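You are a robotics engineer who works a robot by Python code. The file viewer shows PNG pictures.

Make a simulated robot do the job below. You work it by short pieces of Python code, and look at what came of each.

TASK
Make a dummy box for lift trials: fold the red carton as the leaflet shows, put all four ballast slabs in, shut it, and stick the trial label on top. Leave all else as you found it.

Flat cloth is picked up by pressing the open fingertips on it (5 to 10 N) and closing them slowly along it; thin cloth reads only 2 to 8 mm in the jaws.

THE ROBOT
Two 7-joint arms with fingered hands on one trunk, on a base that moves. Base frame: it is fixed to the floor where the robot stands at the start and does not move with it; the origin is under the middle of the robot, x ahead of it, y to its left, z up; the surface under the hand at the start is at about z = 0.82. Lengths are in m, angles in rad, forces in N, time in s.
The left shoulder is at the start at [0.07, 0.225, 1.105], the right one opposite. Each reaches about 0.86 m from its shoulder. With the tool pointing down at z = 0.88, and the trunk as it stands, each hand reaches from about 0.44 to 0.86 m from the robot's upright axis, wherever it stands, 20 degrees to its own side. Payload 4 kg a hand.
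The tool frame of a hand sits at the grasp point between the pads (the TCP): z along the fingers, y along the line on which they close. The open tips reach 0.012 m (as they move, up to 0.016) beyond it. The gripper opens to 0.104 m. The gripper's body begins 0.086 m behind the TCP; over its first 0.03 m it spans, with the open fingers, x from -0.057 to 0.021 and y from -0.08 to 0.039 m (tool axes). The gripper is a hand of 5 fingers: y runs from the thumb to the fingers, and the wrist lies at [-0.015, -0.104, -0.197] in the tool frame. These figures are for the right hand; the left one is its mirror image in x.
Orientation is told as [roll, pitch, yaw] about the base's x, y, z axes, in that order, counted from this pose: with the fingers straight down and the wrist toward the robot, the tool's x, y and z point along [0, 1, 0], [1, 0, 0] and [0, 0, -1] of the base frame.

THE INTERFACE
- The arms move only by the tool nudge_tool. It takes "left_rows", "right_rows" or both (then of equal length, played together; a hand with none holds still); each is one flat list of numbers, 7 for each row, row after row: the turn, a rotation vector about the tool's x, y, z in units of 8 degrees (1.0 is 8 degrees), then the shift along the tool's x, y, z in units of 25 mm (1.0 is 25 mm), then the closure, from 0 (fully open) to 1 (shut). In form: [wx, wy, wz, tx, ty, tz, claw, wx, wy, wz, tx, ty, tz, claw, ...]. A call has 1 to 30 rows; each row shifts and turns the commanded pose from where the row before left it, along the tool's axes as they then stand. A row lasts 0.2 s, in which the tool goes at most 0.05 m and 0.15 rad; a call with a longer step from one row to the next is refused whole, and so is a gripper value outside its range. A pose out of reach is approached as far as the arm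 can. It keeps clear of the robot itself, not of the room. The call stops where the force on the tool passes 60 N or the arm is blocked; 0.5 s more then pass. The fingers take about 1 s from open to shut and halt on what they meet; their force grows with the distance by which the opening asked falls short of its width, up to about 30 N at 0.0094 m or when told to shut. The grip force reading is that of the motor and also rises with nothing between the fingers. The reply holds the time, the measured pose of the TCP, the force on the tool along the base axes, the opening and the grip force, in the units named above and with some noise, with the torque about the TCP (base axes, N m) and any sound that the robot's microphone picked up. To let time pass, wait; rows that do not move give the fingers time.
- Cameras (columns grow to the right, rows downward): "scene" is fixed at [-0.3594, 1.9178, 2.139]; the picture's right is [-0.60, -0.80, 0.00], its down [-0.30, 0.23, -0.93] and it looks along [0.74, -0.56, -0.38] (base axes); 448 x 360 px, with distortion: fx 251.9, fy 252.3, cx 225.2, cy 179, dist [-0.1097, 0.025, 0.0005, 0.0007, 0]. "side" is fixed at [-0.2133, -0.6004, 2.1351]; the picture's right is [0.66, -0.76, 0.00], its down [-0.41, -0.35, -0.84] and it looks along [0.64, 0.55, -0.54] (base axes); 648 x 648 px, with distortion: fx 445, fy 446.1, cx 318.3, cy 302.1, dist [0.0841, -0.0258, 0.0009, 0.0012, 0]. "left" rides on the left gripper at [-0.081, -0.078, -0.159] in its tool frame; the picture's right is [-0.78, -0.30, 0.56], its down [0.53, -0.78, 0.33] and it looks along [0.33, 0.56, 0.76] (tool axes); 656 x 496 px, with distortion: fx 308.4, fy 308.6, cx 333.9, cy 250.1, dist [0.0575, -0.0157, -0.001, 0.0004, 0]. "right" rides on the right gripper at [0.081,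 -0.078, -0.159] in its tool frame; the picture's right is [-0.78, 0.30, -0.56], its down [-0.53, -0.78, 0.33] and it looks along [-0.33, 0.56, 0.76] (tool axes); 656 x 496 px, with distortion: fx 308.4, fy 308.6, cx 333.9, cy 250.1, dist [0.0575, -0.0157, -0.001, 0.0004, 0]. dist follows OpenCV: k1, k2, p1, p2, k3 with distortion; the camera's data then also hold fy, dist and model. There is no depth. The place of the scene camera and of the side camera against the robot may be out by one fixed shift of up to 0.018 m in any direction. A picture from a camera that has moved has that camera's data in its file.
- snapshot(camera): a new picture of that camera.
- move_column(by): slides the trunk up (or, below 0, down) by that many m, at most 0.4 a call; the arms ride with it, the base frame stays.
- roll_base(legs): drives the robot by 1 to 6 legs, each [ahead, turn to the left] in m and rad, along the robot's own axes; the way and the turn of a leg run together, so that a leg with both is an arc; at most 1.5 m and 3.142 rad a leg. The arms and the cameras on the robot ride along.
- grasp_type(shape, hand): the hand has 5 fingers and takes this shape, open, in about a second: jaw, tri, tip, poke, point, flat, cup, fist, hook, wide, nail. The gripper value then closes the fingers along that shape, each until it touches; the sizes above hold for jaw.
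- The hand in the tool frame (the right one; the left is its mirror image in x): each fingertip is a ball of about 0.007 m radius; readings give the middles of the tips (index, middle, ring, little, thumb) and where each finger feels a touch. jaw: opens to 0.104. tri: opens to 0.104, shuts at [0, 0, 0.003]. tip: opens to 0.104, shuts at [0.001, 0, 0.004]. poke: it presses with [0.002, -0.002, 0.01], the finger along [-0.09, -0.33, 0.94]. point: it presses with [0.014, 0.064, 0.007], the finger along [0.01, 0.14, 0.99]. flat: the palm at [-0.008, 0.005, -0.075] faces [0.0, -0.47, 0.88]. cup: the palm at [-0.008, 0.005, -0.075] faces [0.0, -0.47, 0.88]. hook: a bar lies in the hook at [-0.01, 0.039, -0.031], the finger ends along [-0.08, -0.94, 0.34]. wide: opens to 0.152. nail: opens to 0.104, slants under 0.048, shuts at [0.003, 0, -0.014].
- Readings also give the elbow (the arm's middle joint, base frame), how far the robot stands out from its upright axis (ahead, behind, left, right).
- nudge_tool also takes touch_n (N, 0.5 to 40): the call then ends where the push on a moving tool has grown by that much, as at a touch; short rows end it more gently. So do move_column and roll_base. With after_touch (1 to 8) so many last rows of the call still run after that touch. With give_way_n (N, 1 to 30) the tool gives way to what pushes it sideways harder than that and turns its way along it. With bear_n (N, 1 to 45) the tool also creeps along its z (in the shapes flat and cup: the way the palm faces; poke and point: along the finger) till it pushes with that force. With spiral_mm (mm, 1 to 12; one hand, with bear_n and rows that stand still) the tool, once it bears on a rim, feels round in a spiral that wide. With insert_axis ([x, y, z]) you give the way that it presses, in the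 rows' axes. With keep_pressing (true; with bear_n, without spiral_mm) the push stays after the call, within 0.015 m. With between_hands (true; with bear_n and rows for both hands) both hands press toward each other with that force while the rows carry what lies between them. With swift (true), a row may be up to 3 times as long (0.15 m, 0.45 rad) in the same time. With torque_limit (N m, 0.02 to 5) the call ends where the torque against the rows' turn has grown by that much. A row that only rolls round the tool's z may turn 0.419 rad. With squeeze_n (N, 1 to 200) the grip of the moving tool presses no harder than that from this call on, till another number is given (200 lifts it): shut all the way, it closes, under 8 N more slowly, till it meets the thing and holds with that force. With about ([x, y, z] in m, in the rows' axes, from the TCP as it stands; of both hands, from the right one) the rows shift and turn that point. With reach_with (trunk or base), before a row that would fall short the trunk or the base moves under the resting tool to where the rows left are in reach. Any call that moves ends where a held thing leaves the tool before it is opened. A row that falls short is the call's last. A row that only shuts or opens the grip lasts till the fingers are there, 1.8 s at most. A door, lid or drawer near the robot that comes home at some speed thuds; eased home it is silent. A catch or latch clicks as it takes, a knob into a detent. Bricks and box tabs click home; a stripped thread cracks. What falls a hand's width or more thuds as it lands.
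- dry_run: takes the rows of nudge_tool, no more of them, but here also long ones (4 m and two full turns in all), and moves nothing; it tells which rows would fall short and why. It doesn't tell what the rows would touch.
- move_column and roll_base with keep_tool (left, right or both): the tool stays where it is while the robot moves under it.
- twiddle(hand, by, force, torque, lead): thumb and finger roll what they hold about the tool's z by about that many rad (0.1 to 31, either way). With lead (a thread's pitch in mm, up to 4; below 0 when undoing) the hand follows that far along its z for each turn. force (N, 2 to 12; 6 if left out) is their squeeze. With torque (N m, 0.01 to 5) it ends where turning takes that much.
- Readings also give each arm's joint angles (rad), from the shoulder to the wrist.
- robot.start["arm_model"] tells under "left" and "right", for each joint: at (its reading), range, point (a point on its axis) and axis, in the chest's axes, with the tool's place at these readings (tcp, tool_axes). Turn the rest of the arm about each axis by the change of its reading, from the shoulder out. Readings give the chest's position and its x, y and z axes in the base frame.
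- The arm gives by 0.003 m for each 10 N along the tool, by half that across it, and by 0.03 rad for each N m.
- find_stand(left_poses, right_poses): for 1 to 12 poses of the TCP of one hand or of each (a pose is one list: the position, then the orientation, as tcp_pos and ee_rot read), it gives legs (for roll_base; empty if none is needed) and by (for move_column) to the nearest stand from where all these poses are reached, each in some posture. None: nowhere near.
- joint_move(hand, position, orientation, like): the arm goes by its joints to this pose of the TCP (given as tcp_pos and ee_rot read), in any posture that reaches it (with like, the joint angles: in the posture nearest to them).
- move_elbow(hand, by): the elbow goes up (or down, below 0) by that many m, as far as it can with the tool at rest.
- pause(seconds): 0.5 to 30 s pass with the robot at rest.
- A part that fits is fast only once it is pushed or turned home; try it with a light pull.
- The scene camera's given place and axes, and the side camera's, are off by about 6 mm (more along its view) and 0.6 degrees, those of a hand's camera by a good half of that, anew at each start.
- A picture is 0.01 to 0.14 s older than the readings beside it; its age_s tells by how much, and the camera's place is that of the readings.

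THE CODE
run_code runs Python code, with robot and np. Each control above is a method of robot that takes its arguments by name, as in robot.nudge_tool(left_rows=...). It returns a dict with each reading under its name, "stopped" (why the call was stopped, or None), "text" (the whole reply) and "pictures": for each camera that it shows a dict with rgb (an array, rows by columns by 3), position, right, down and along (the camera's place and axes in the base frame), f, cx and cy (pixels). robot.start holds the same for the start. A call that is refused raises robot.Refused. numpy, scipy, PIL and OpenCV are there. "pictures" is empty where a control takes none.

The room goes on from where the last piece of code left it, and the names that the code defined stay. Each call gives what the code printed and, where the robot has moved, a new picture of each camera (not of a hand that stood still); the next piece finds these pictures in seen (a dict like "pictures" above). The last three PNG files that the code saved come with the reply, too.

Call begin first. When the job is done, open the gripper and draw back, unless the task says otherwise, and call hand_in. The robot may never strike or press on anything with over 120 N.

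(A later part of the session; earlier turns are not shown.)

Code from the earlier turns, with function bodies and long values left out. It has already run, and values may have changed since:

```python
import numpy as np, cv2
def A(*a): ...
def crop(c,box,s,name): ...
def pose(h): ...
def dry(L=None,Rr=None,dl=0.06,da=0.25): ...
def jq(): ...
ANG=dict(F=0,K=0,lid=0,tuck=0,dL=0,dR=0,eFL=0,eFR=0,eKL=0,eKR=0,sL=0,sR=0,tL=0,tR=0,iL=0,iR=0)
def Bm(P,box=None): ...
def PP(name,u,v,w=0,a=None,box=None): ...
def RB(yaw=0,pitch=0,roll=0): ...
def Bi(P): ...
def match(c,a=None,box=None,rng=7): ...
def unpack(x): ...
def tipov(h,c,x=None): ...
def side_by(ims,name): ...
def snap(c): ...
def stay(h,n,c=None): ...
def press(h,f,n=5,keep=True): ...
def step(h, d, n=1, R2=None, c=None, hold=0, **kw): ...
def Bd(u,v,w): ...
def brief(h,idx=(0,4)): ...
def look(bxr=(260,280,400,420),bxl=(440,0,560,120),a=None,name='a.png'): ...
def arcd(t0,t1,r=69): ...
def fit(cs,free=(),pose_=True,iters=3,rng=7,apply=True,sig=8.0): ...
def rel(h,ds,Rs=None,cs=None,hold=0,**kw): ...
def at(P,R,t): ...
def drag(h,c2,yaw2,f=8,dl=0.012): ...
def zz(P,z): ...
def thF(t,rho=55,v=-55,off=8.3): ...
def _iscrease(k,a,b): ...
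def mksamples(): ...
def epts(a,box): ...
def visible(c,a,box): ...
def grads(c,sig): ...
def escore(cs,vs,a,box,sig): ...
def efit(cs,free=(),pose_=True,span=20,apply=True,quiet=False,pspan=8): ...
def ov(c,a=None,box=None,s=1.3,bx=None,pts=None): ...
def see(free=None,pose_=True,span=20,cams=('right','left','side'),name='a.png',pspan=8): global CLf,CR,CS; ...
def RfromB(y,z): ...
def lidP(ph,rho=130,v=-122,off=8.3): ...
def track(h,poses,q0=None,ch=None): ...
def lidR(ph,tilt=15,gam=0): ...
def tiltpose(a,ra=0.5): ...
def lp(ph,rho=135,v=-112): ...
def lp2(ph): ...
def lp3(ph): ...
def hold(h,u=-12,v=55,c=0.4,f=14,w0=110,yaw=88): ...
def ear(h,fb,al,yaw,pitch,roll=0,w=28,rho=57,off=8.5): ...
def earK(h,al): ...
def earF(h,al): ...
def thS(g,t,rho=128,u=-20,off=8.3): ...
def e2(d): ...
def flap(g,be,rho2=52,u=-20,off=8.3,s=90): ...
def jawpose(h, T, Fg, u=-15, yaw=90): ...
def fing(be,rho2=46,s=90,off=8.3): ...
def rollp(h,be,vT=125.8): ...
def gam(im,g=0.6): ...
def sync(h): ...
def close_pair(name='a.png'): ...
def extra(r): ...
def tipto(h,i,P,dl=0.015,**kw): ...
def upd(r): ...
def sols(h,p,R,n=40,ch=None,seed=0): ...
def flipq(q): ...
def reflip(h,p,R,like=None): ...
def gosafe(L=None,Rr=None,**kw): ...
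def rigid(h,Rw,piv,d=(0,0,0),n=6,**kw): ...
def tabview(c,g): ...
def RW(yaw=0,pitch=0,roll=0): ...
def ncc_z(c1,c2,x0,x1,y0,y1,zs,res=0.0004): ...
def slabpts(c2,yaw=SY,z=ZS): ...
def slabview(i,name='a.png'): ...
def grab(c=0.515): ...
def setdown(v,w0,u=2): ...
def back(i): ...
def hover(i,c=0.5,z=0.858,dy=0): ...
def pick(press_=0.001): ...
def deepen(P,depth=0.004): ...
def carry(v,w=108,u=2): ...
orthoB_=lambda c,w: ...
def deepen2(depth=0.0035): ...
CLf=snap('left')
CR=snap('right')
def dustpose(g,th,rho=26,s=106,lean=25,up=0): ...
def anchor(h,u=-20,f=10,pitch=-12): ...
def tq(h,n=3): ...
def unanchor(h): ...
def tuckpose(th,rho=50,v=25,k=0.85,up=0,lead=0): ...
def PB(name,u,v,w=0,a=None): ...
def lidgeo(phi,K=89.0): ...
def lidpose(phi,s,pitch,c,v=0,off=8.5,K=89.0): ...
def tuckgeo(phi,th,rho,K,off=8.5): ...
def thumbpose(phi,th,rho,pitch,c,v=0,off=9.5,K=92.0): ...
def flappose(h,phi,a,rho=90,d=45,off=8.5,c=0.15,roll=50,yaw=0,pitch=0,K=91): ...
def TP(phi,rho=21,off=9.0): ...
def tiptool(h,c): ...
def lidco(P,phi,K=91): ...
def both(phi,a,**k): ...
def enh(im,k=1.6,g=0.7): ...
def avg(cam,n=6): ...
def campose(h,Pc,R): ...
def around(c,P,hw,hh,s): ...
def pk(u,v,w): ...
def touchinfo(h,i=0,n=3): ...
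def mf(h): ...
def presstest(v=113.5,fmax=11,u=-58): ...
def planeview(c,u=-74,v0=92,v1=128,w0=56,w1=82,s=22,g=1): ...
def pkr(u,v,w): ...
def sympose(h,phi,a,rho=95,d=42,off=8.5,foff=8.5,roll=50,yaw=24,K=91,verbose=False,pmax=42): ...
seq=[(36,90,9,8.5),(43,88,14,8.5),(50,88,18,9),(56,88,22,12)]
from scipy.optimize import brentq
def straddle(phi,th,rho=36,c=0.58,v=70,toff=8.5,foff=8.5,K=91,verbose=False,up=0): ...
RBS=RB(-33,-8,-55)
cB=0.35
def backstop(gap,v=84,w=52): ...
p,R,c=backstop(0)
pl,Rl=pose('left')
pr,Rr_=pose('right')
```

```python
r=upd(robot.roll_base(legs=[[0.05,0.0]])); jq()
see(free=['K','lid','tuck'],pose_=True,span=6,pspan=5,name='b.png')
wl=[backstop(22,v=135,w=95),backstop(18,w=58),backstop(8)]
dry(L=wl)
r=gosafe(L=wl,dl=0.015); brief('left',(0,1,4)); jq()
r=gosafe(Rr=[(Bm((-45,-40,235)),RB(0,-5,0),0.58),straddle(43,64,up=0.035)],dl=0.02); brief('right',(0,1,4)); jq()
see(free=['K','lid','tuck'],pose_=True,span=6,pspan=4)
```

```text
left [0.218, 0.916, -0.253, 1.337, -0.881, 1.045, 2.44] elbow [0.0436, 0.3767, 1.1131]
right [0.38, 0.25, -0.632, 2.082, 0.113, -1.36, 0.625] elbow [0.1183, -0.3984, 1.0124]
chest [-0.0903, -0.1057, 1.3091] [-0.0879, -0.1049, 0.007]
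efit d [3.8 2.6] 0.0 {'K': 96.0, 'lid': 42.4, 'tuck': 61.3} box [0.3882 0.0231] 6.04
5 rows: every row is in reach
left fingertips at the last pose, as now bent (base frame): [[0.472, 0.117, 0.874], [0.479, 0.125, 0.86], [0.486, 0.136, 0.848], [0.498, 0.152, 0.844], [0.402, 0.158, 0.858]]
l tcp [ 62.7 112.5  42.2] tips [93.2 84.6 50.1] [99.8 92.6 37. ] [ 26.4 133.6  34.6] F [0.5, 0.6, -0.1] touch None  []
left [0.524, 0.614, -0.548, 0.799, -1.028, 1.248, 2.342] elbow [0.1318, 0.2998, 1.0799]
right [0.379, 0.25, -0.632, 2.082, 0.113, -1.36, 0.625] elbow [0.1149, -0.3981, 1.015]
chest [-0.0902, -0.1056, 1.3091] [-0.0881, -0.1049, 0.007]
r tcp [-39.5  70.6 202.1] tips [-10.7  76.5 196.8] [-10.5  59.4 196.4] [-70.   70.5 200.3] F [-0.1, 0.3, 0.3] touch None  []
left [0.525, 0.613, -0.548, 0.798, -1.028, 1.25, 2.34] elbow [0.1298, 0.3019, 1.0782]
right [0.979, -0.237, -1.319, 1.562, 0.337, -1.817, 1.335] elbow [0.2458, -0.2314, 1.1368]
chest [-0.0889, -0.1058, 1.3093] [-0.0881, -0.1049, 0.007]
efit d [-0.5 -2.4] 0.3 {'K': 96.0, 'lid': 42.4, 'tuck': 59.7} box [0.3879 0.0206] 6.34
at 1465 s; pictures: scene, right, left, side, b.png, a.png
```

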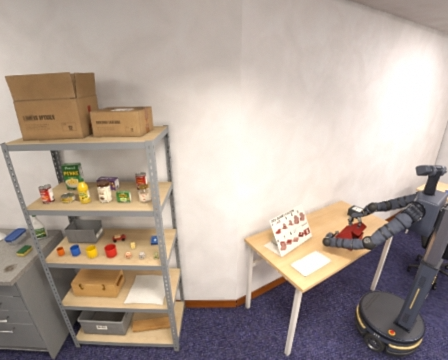

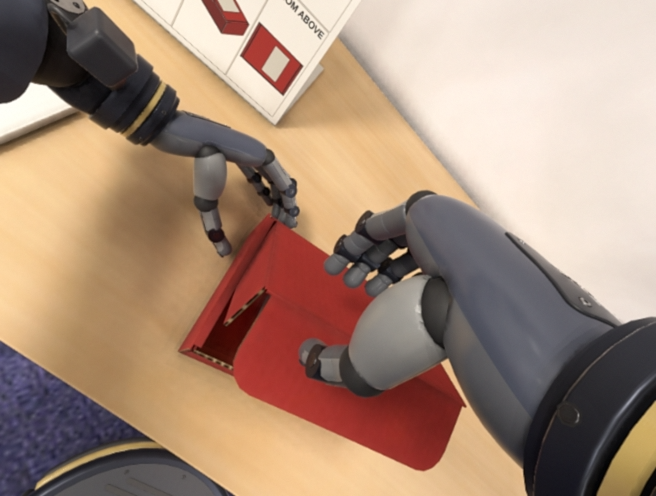

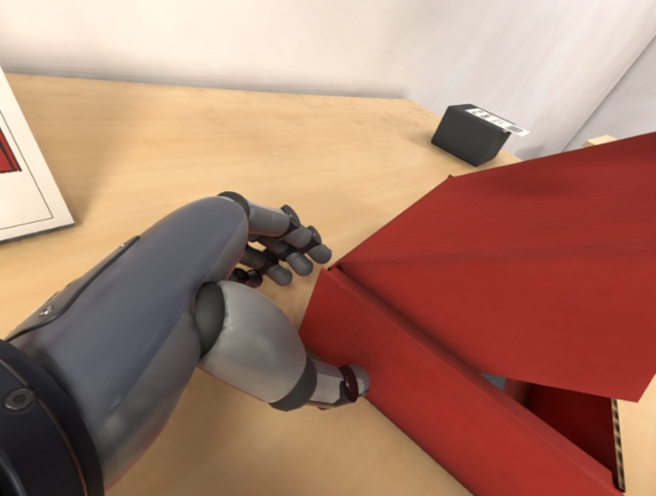

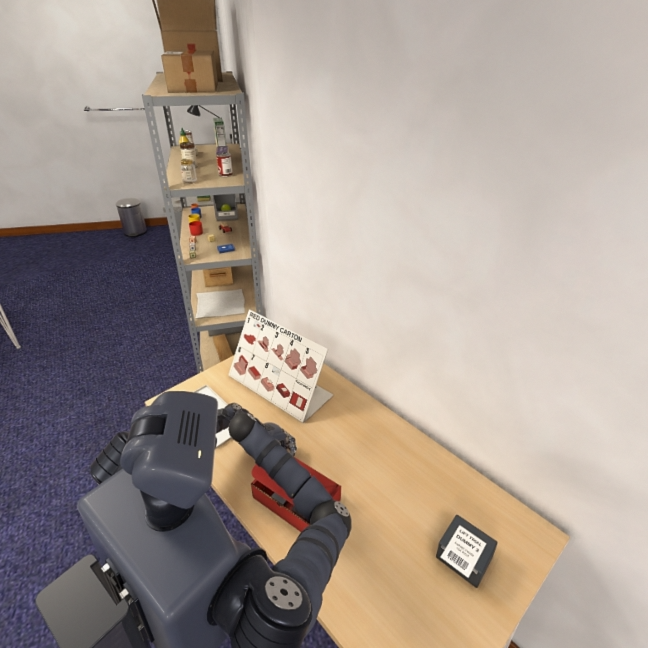

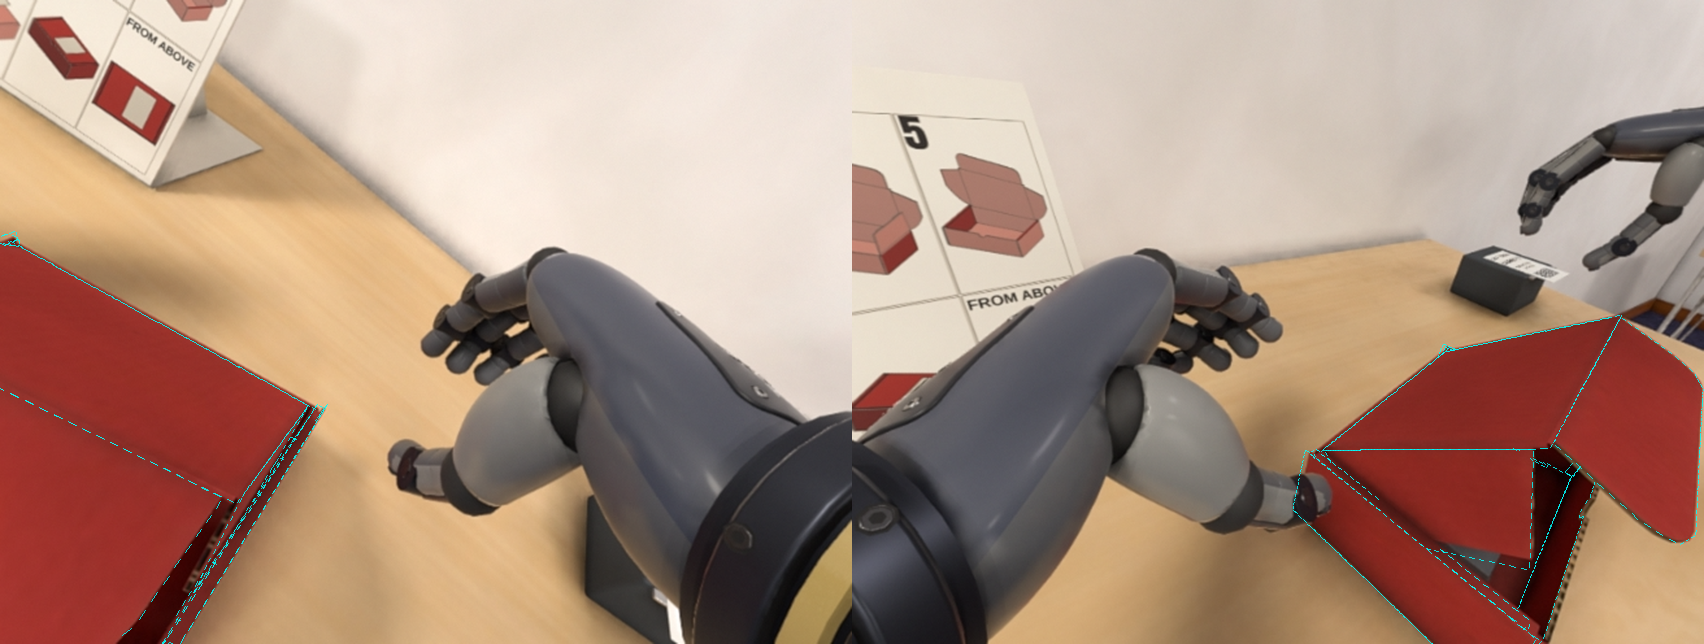

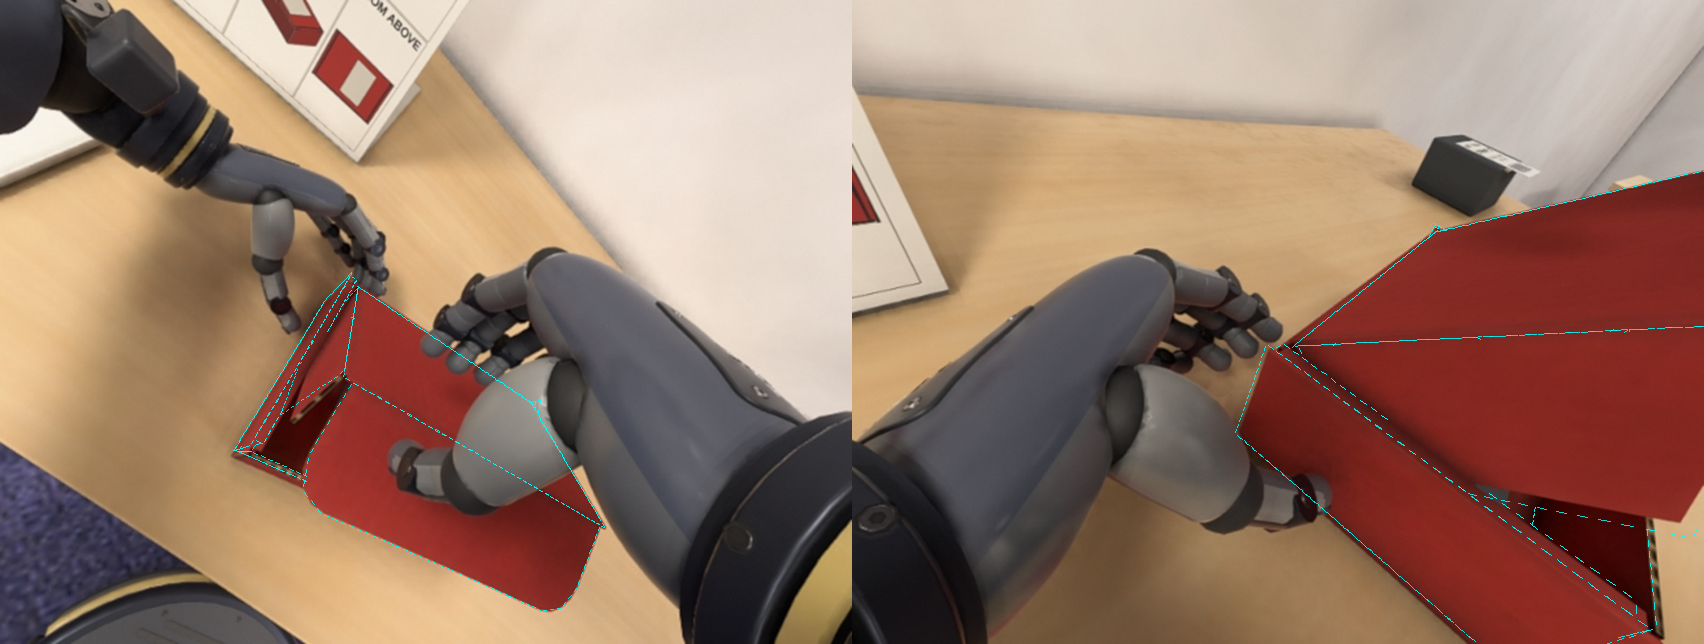

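```python
r=step('left',Bd(-6,-2,0),2,hold=1); brief('left',(0,4))
r=gosafe(Rr=[straddle(42,62,K=95,up=0.004)],dl=0.01); 
for phi,th,K in ((38,63,94),(32,65,93),(31,78,92),(31,90,91)):
    r=gosafe(Rr=[straddle(phi,th,K=K)],dl=0.004,da=0.05,hold=3); print(phi,th); brief('right',(1,4)); brief('left',(0,))
ANG.update(K=91,lid=58,tuck=88,dL=88,dR=88)
see(free=['K','lid','tuck'],pose_=True,span=10,pspan=5); jq()
```

```text
l tcp [ 58.  112.9  41.6] tips [88.3 84.8 49.5] [ 21.7 134.1  33.9] F [0.5, -0.6, 0.5] touch None  []
38 63
r tcp [-51.8  69.2 157.2] tips [-22.4  58.  153.8] [-82.  69. 153.] F [0.26, -0.19, 0.41] touch [None, None, None, None, [0.0, -0.0264, 0.0099]]  []
l tcp [ 58.2 113.   41.5] tips [88.6 84.9 49.3] F [-0.01, 0.14, -0.21] touch None  []
32 65
r tcp [-60.6  70.2 146.1] tips [-30.9  59.1 146.2] [-88.9  69.4 138.5] F [0.07, 0.12, 1.01] touch [None, None, None, None, [-0.0008, -0.0274, 0.0093]]  []
l tcp [ 58.1 113.   41.5] tips [88.4 84.8 49.4] F [0.28, -0.52, -0.3] touch None  []
31 78
r tcp [-57.3  69.2 135.1] tips [-27.8  58.2 138.8] [-85.8  69.  125.2] F [-1.4, -0.16, 1.52] touch [None, None, None, None, [-0.0007, -0.0293, 0.0088]]  []
l tcp [ 58.  112.9  41.7] tips [88.3 84.8 49.6] F [-0.25, 0.13, 0.02] touch None  []
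31 90
r tcp [-51.4  71.  134.3] tips [-22.4  59.8 140.1] [-78.4  70.7 121.1] F [-2.43, -0.1, 1.78] touch [None, None, None, None, [-0.0003, -0.027, 0.0087]]  []
l tcp [ 58.3 113.   41.6] tips [88.6 84.9 49.4] F [1.17, -0.03, -0.2] touch [[-0.0079, 0.0372, 0.0063], None, None, None, None]  []
efit d [ 1.2 -0.7] -1.84 {'K': 92.4, 'lid': 57.2, 'tuck': 79.3} box [0.3891 0.0201] 4.51
left [0.499, 0.625, -0.545, 0.84, -1.025, 1.23, 2.353] elbow [0.1227, 0.3049, 1.0754]
right [0.878, -0.176, -1.679, 1.616, -0.096, -1.716, 1.595] elbow [0.2292, -0.2522, 1.1035]
chest [-0.0889, -0.1062, 1.308] [-0.0881, -0.1049, 0.007]
at 1473 s; pictures: scene, right, left, side, a.png
```

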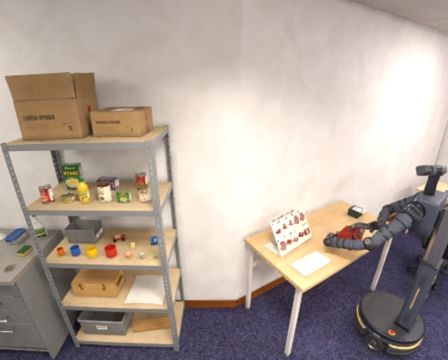

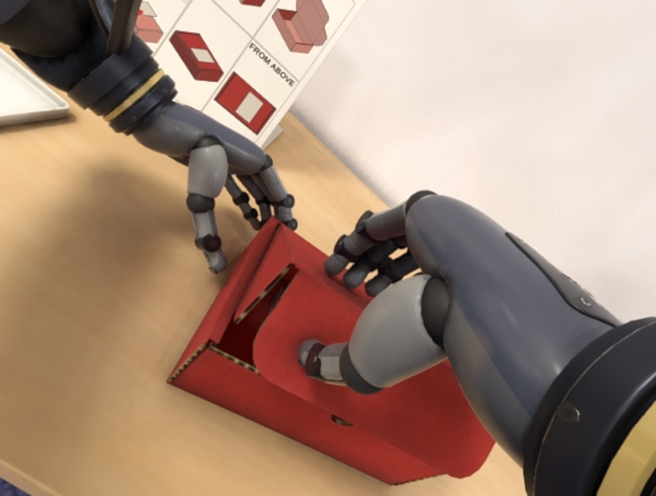

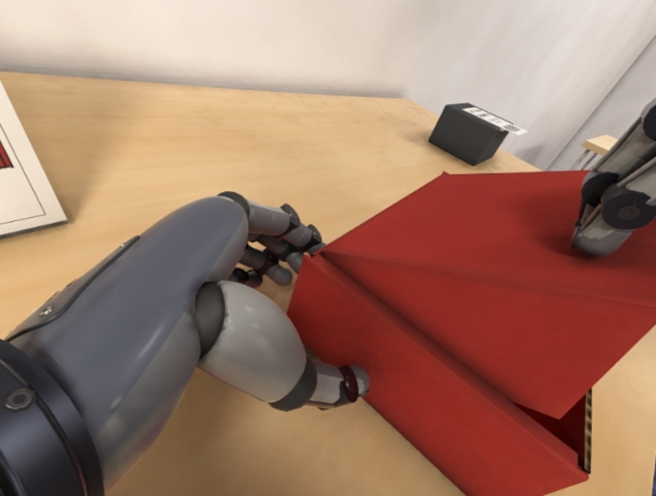

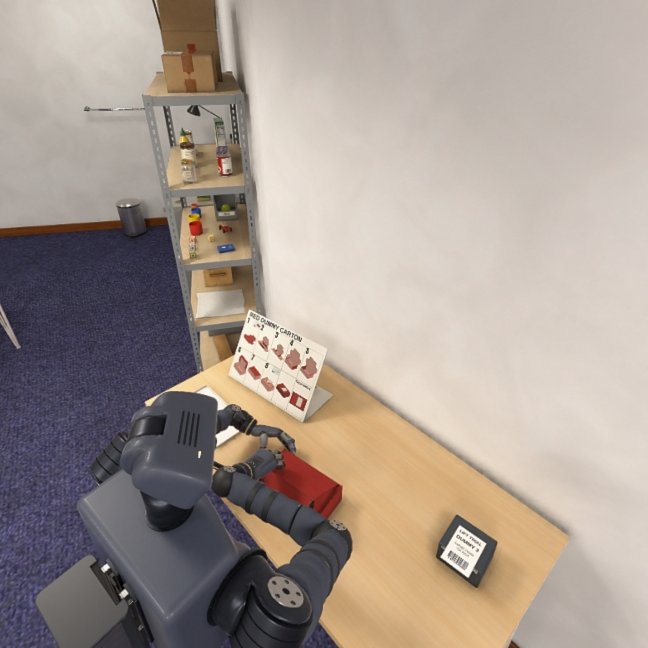

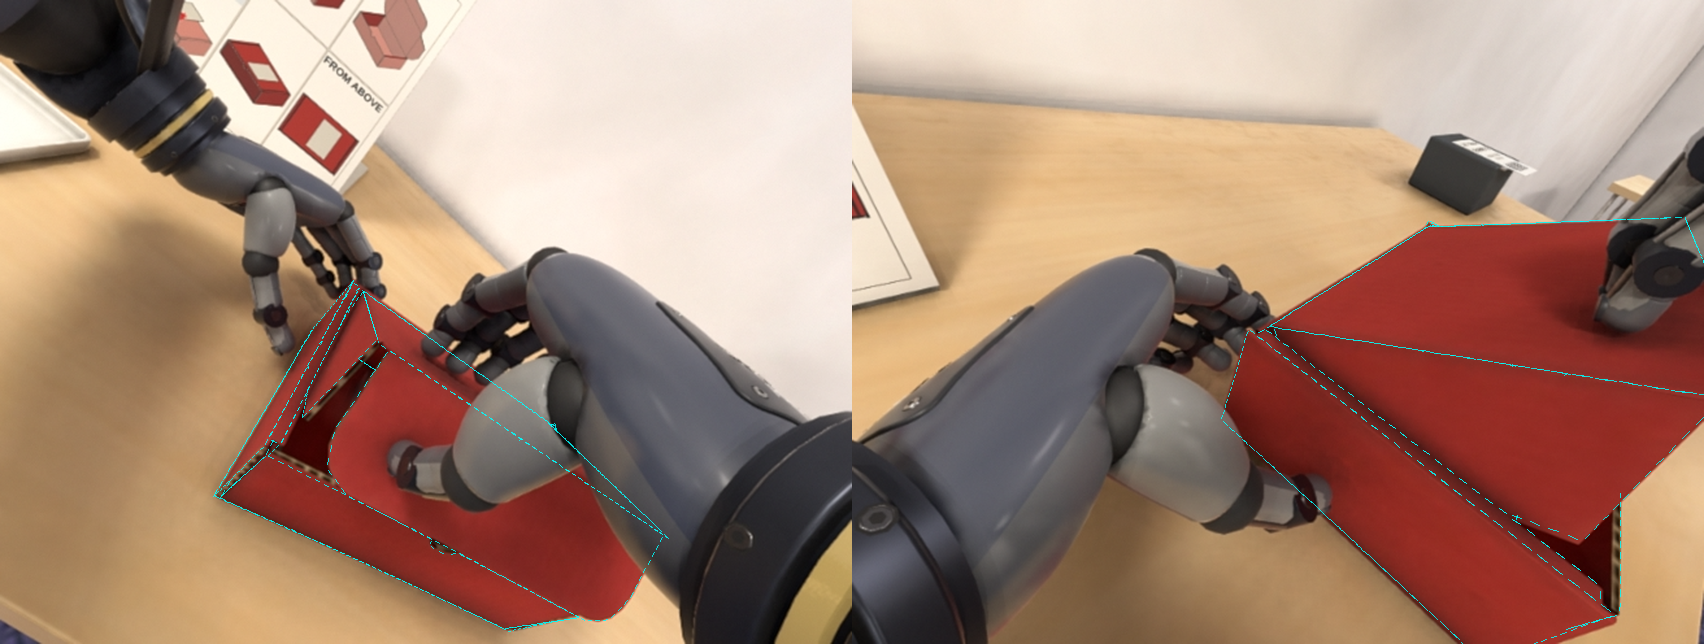

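```python
for phi,th in ((30,88),(30,95),(29,101)):
    r=gosafe(Rr=[straddle(phi,th,K=92,toff=4.5,foff=7)],dl=0.003,da=0.05,hold=3); print(phi,th); brief('right',(1,4)); brief('left',(0,))
ANG.update(K=92,lid=59,tuck=98)
see(free=['K','lid','tuck'],pose_=True,span=8,pspan=4); jq()
def tipinfo():
    for v in (78,0,-78): print('tuck tip',Bi(PP('tuck',360,v,0)),end=' ')
    print('front top',Bi(PP('F',-146,50,0)),'phi',round(180-ANG['K']-ANG['lid'],1))
tipinfo()
```

```text
30 88
r tcp [-49.8  70.1 127. ] tips [-20.6  58.8 131.9] [-78.6  69.9 114.7] F [-3.06, -0.26, 2.34] touch [None, [-0.012, 0.0242, 0.0097], None, None, [0.0001, -0.0275, 0.0079]]  []
l tcp [ 53.6 115.7  42. ] tips [84.9 88.6 49.9] F [1.78, 0.4, 0.04] touch [[-0.0084, 0.0355, 0.0066], None, None, None, None]  []
30 95
r tcp [-49.2  69.4 125.7] tips [-20.   58.2 130.9] [-76.3  69.5 114. ] F [-3.93, -0.24, 2.24] touch [None, [-0.0125, 0.0264, 0.0097], None, None, [-0.0001, -0.0254, 0.0076]]  []
l tcp [ 53.4 115.3  41.6] tips [84.4 89.2 51. ] F [2.1, -0.26, -0.13] touch [[-0.0081, 0.0374, 0.0051], None, None, None, None]  []
29 101
r tcp [-44.6  70.1 121.4] tips [-15.5  59.  127. ] [-71.5  70.2 109.3] F [-4.53, -0.63, 2.43] touch [[0.0065, 0.0237, 0.0081], [-0.0133, 0.0255, 0.0103], None, None, [0.0, -0.0249, 0.0079]]  []
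l tcp [ 54.4 115.2  44.2] tips [86.1 88.3 52.2] F [2.51, -0.15, -0.26] touch [[-0.008, 0.0365, 0.0063], None, None, None, None]  []
efit d [ 0.5 -0.2] -0.3 {'K': 92.0, 'lid': 60.5, 'tuck': 99.0} box [0.3896 0.0199] 4.21
left [0.499, 0.628, -0.545, 0.848, -1.025, 1.229, 2.36] elbow [0.1248, 0.3039, 1.0752]
right [0.808, -0.185, -1.621, 1.555, -0.168, -1.684, 1.55] elbow [0.2097, -0.2494, 1.0852]
chest [-0.089, -0.1069, 1.3073] [-0.0881, -0.1049, 0.007]
tuck tip [-78.6  78.   78.5] tuck tip [-78.6  -0.   78.5] tuck tip [-78.6 -78.   78.5] front top [-81.   50.   68.6] phi 27.5
at 1477 s; pictures: scene, right, side, a.png
```

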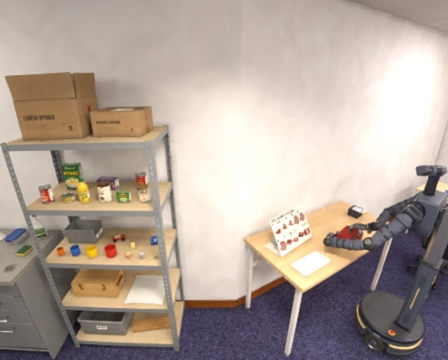

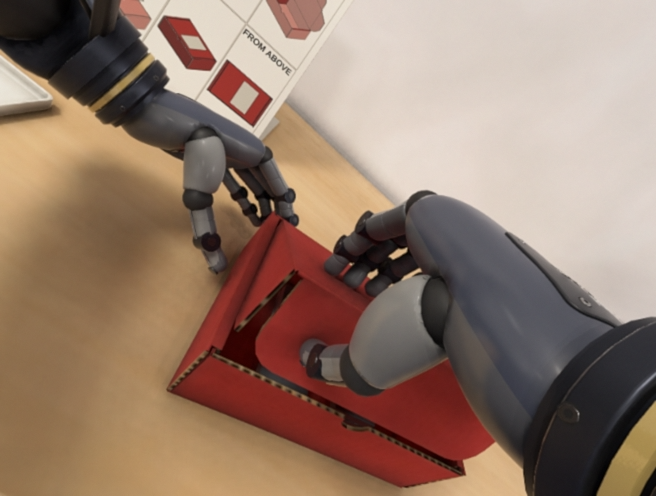

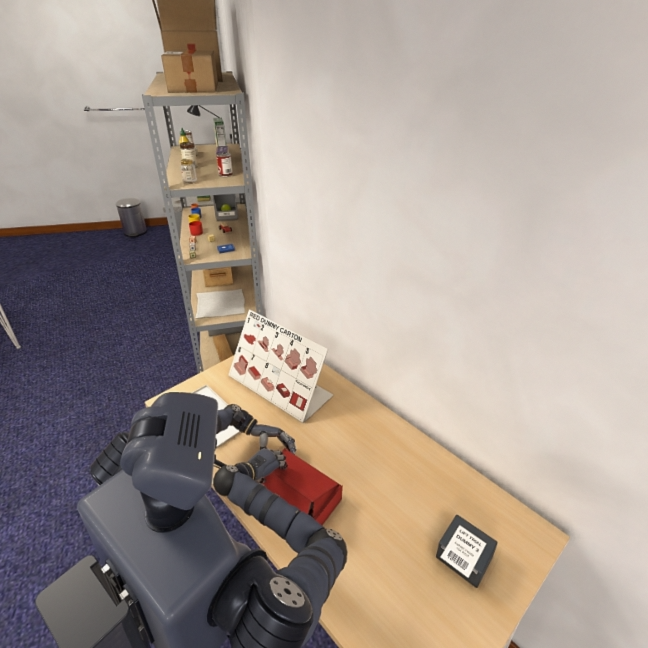

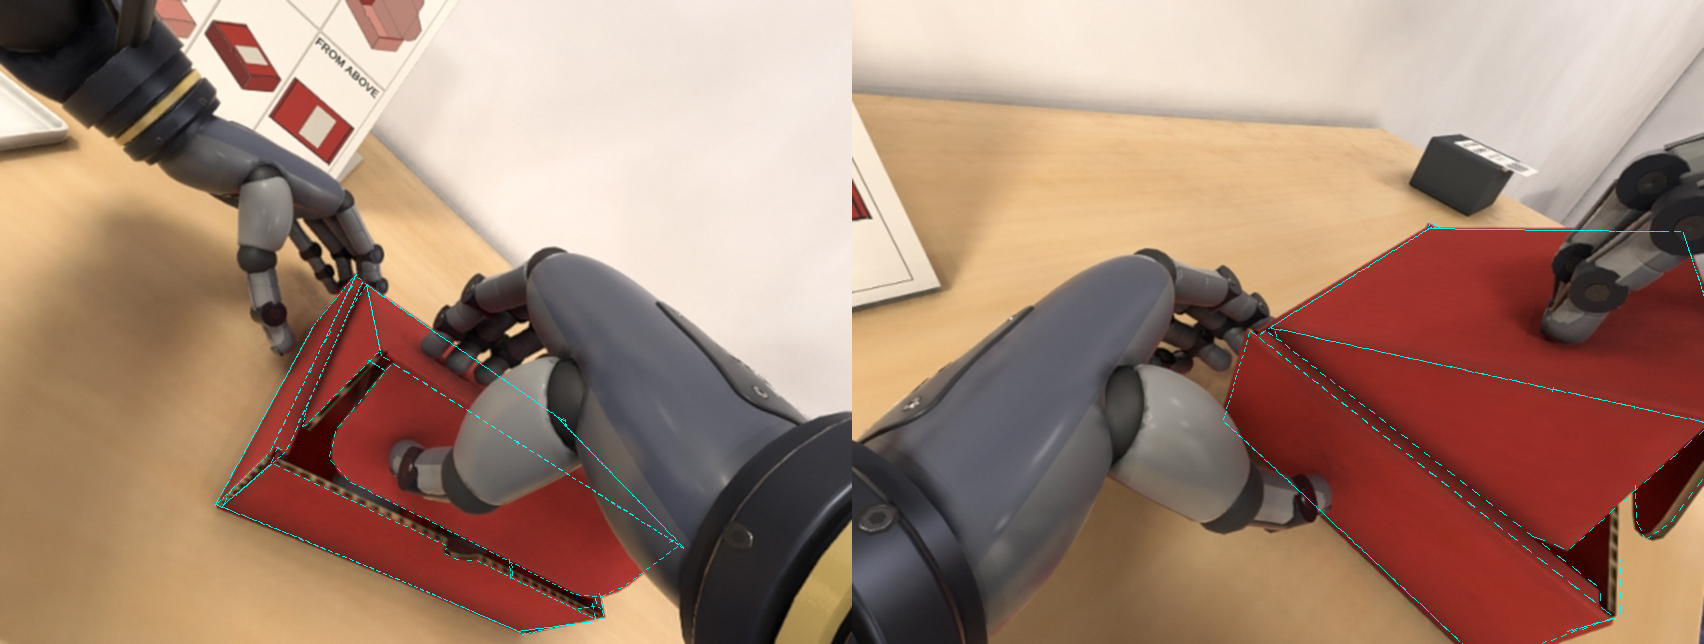

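```python
r=gosafe(Rr=[straddle(28.5,108,K=92,toff=4.5,foff=7)],dl=0.003,da=0.05,hold=3); brief('right',(1,4)); brief('left',(0,))
ANG.update(tuck=105,F=89)
see(free=['K','lid','tuck','F'],pose_=True,span=5,pspan=3); tipinfo()
side_by([enh(crop(CLf,(520,330,656,496),5,'b.png'),1.3),enh(crop(CR,(200,310,400,476),5,'b.png'),1.3)],'b.png')
```

```text
r tcp [-40.7  69.  119.5] tips [-11.6  57.7 125. ] [-67.7  69.1 107.5] F [-4.81, -0.91, 2.83] touch [None, [-0.0131, 0.0258, 0.0105], None, None, [0.0006, -0.0249, 0.0054]]  []
l tcp [ 53.7 115.8  44.1] tips [85.5 89.2 52.1] F [3.57, -0.03, -0.5] touch [[-0.0083, 0.0362, 0.0057], None, None, None, None]  []
efit d [0.4 1. ] 0.09 {'K': 92.0, 'lid': 59.9, 'tuck': 106.2, 'F': 88.1} box [0.3899 0.0209] 4.29
tuck tip [-70.9  78.   77.9] tuck tip [-70.9   0.   77.9] tuck tip [-70.9 -78.   77.9] front top [-79.5  50.   68.7] phi 28.1
at 1478 s; pictures: scene, right, side, a.png, b.png
```

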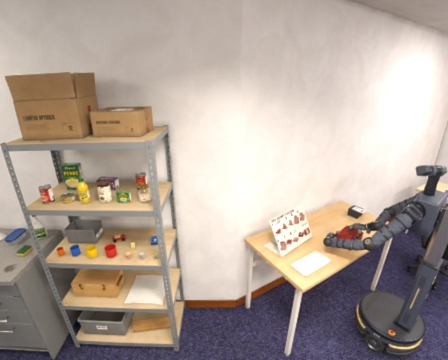

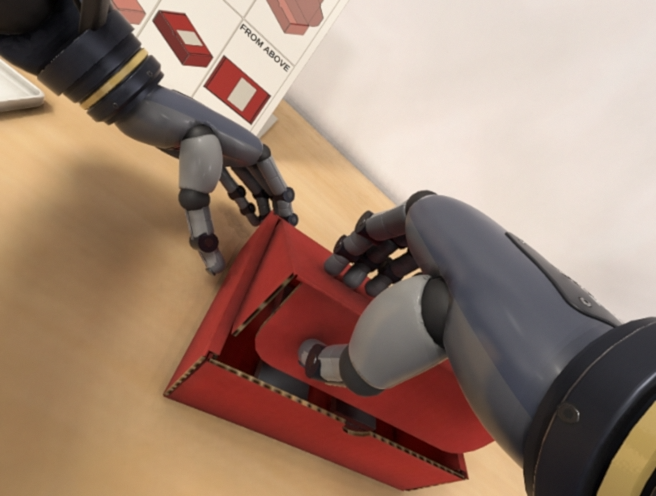

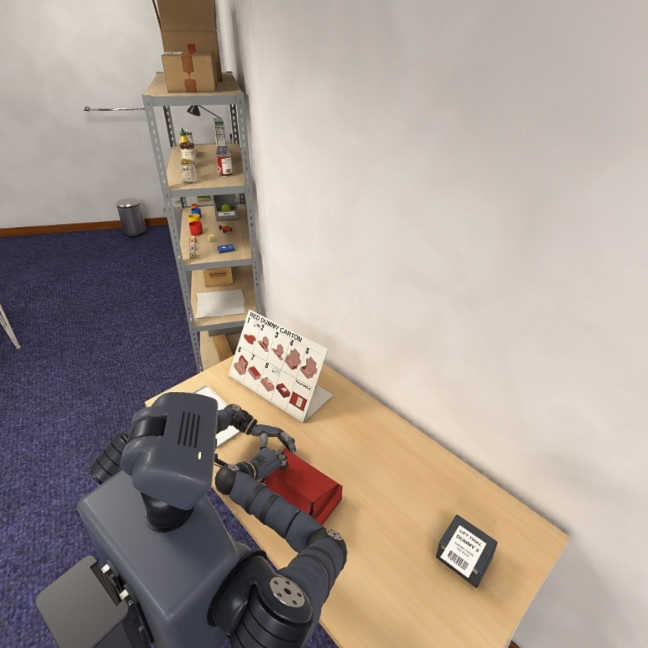

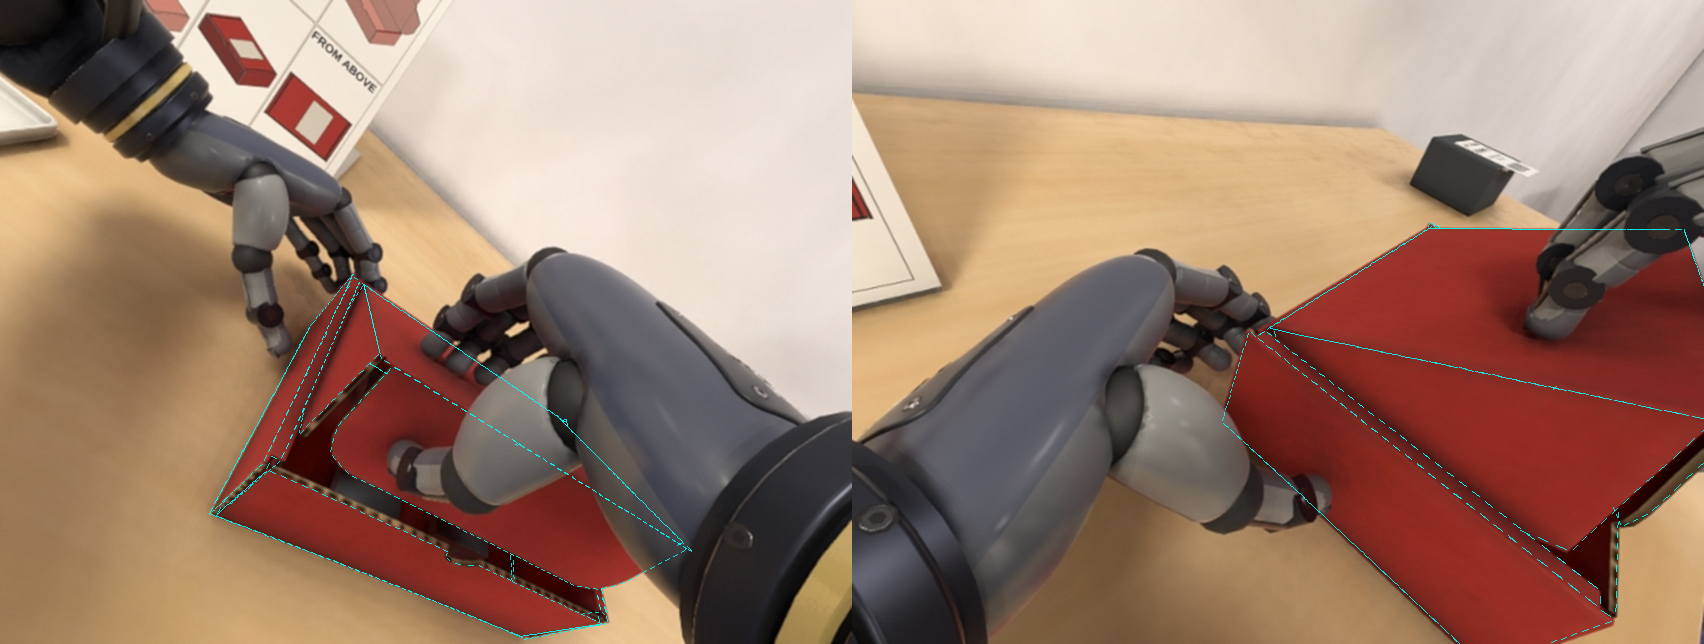

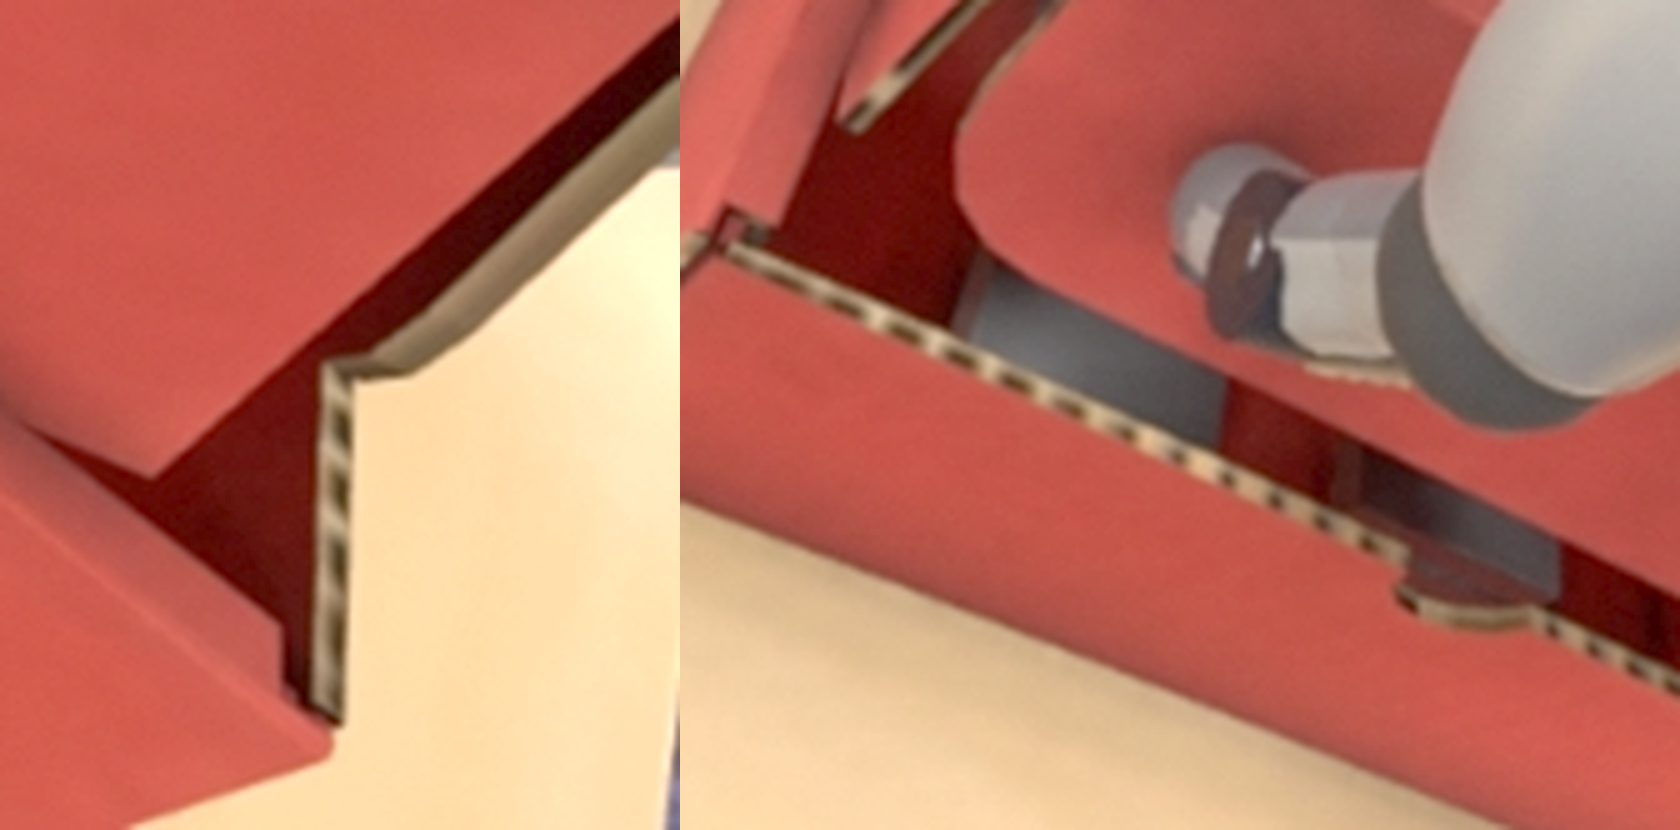

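```python
for phi,th in ((25.5,107.5),(23,107),(20,105)):
    r=gosafe(Rr=[straddle(phi,th,K=92,toff=4.5,foff=7)],dl=0.003,da=0.05,hold=2); print(phi,th); brief('right',(1,4)); brief('left',(0,))
ANG.update(lid=68,tuck=103)
see(free=['K','lid','tuck','F'],pose_=True,span=5,pspan=3); tipinfo()
side_by([enh(crop(CLf,(520,330,656,496),5,'b.png'),1.3),enh(crop(CR,(200,310,400,476),5,'b.png'),1.3)],'b.png')
```

```text
25.5 107.5
r tcp [-43.8  69.6 112. ] tips [-14.   58.6 120.4] [-69.5  68.6  98.3] F [-3.6, -2.39, 2.43] touch [[0.0055, 0.0239, 0.0082], [-0.013, 0.0267, 0.0098], None, None, [-0.0009, -0.0242, 0.0061]]  []
l tcp [ 53.6 114.5  44. ] tips [85.4 87.8 52. ] F [3.45, 0.18, -0.49] touch [[-0.0082, 0.0363, 0.0053], None, None, None, None]  []
23 107
r tcp [-45.8  70.5 108.8] tips [-17.8  59.2 118.1] [-70.8  70.3  93.3] F [-2.68, -1.38, 2.18] touch [[0.0047, 0.0242, 0.0089], [-0.0147, 0.0274, 0.0102], None, None, [-0.0001, -0.0241, 0.0061]]  []
l tcp [ 53.5 114.5  44.1] tips [85.3 87.8 52.1] F [2.84, 0.3, -0.2] touch [[-0.0078, 0.036, 0.0065], None, None, None, None]  []
20 105
r tcp [-48.1  71.4 100.3] tips [-20.7  60.  111.2] [-72.2  71.1  83.5] F [-2.12, -1.46, 1.97] touch [[0.0051, 0.0239, 0.0077], [-0.0128, 0.0269, 0.0117], None, None, [-0.0004, -0.0249, 0.0062]]  []
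l tcp [ 54.4 116.1  43.3] tips [86.1 89.4 51.5] F [3.0, 0.82, -0.03] touch [[-0.0086, 0.0361, 0.0057], None, None, None, None]  []
efit d [-1.4 -0.9] -0.07 {'K': 91.3, 'lid': 69.5, 'tuck': 107.9, 'F': 88.5} box [0.3886 0.02  ] 4.23
tuck tip [-67.8  78.   55.3] tuck tip [-67.8   0.   55.3] tuck tip [-67.8 -78.   55.3] front top [-79.1  50.   68.7] phi 19.2
at 1482 s; pictures: scene, right, side, a.png, b.png
```

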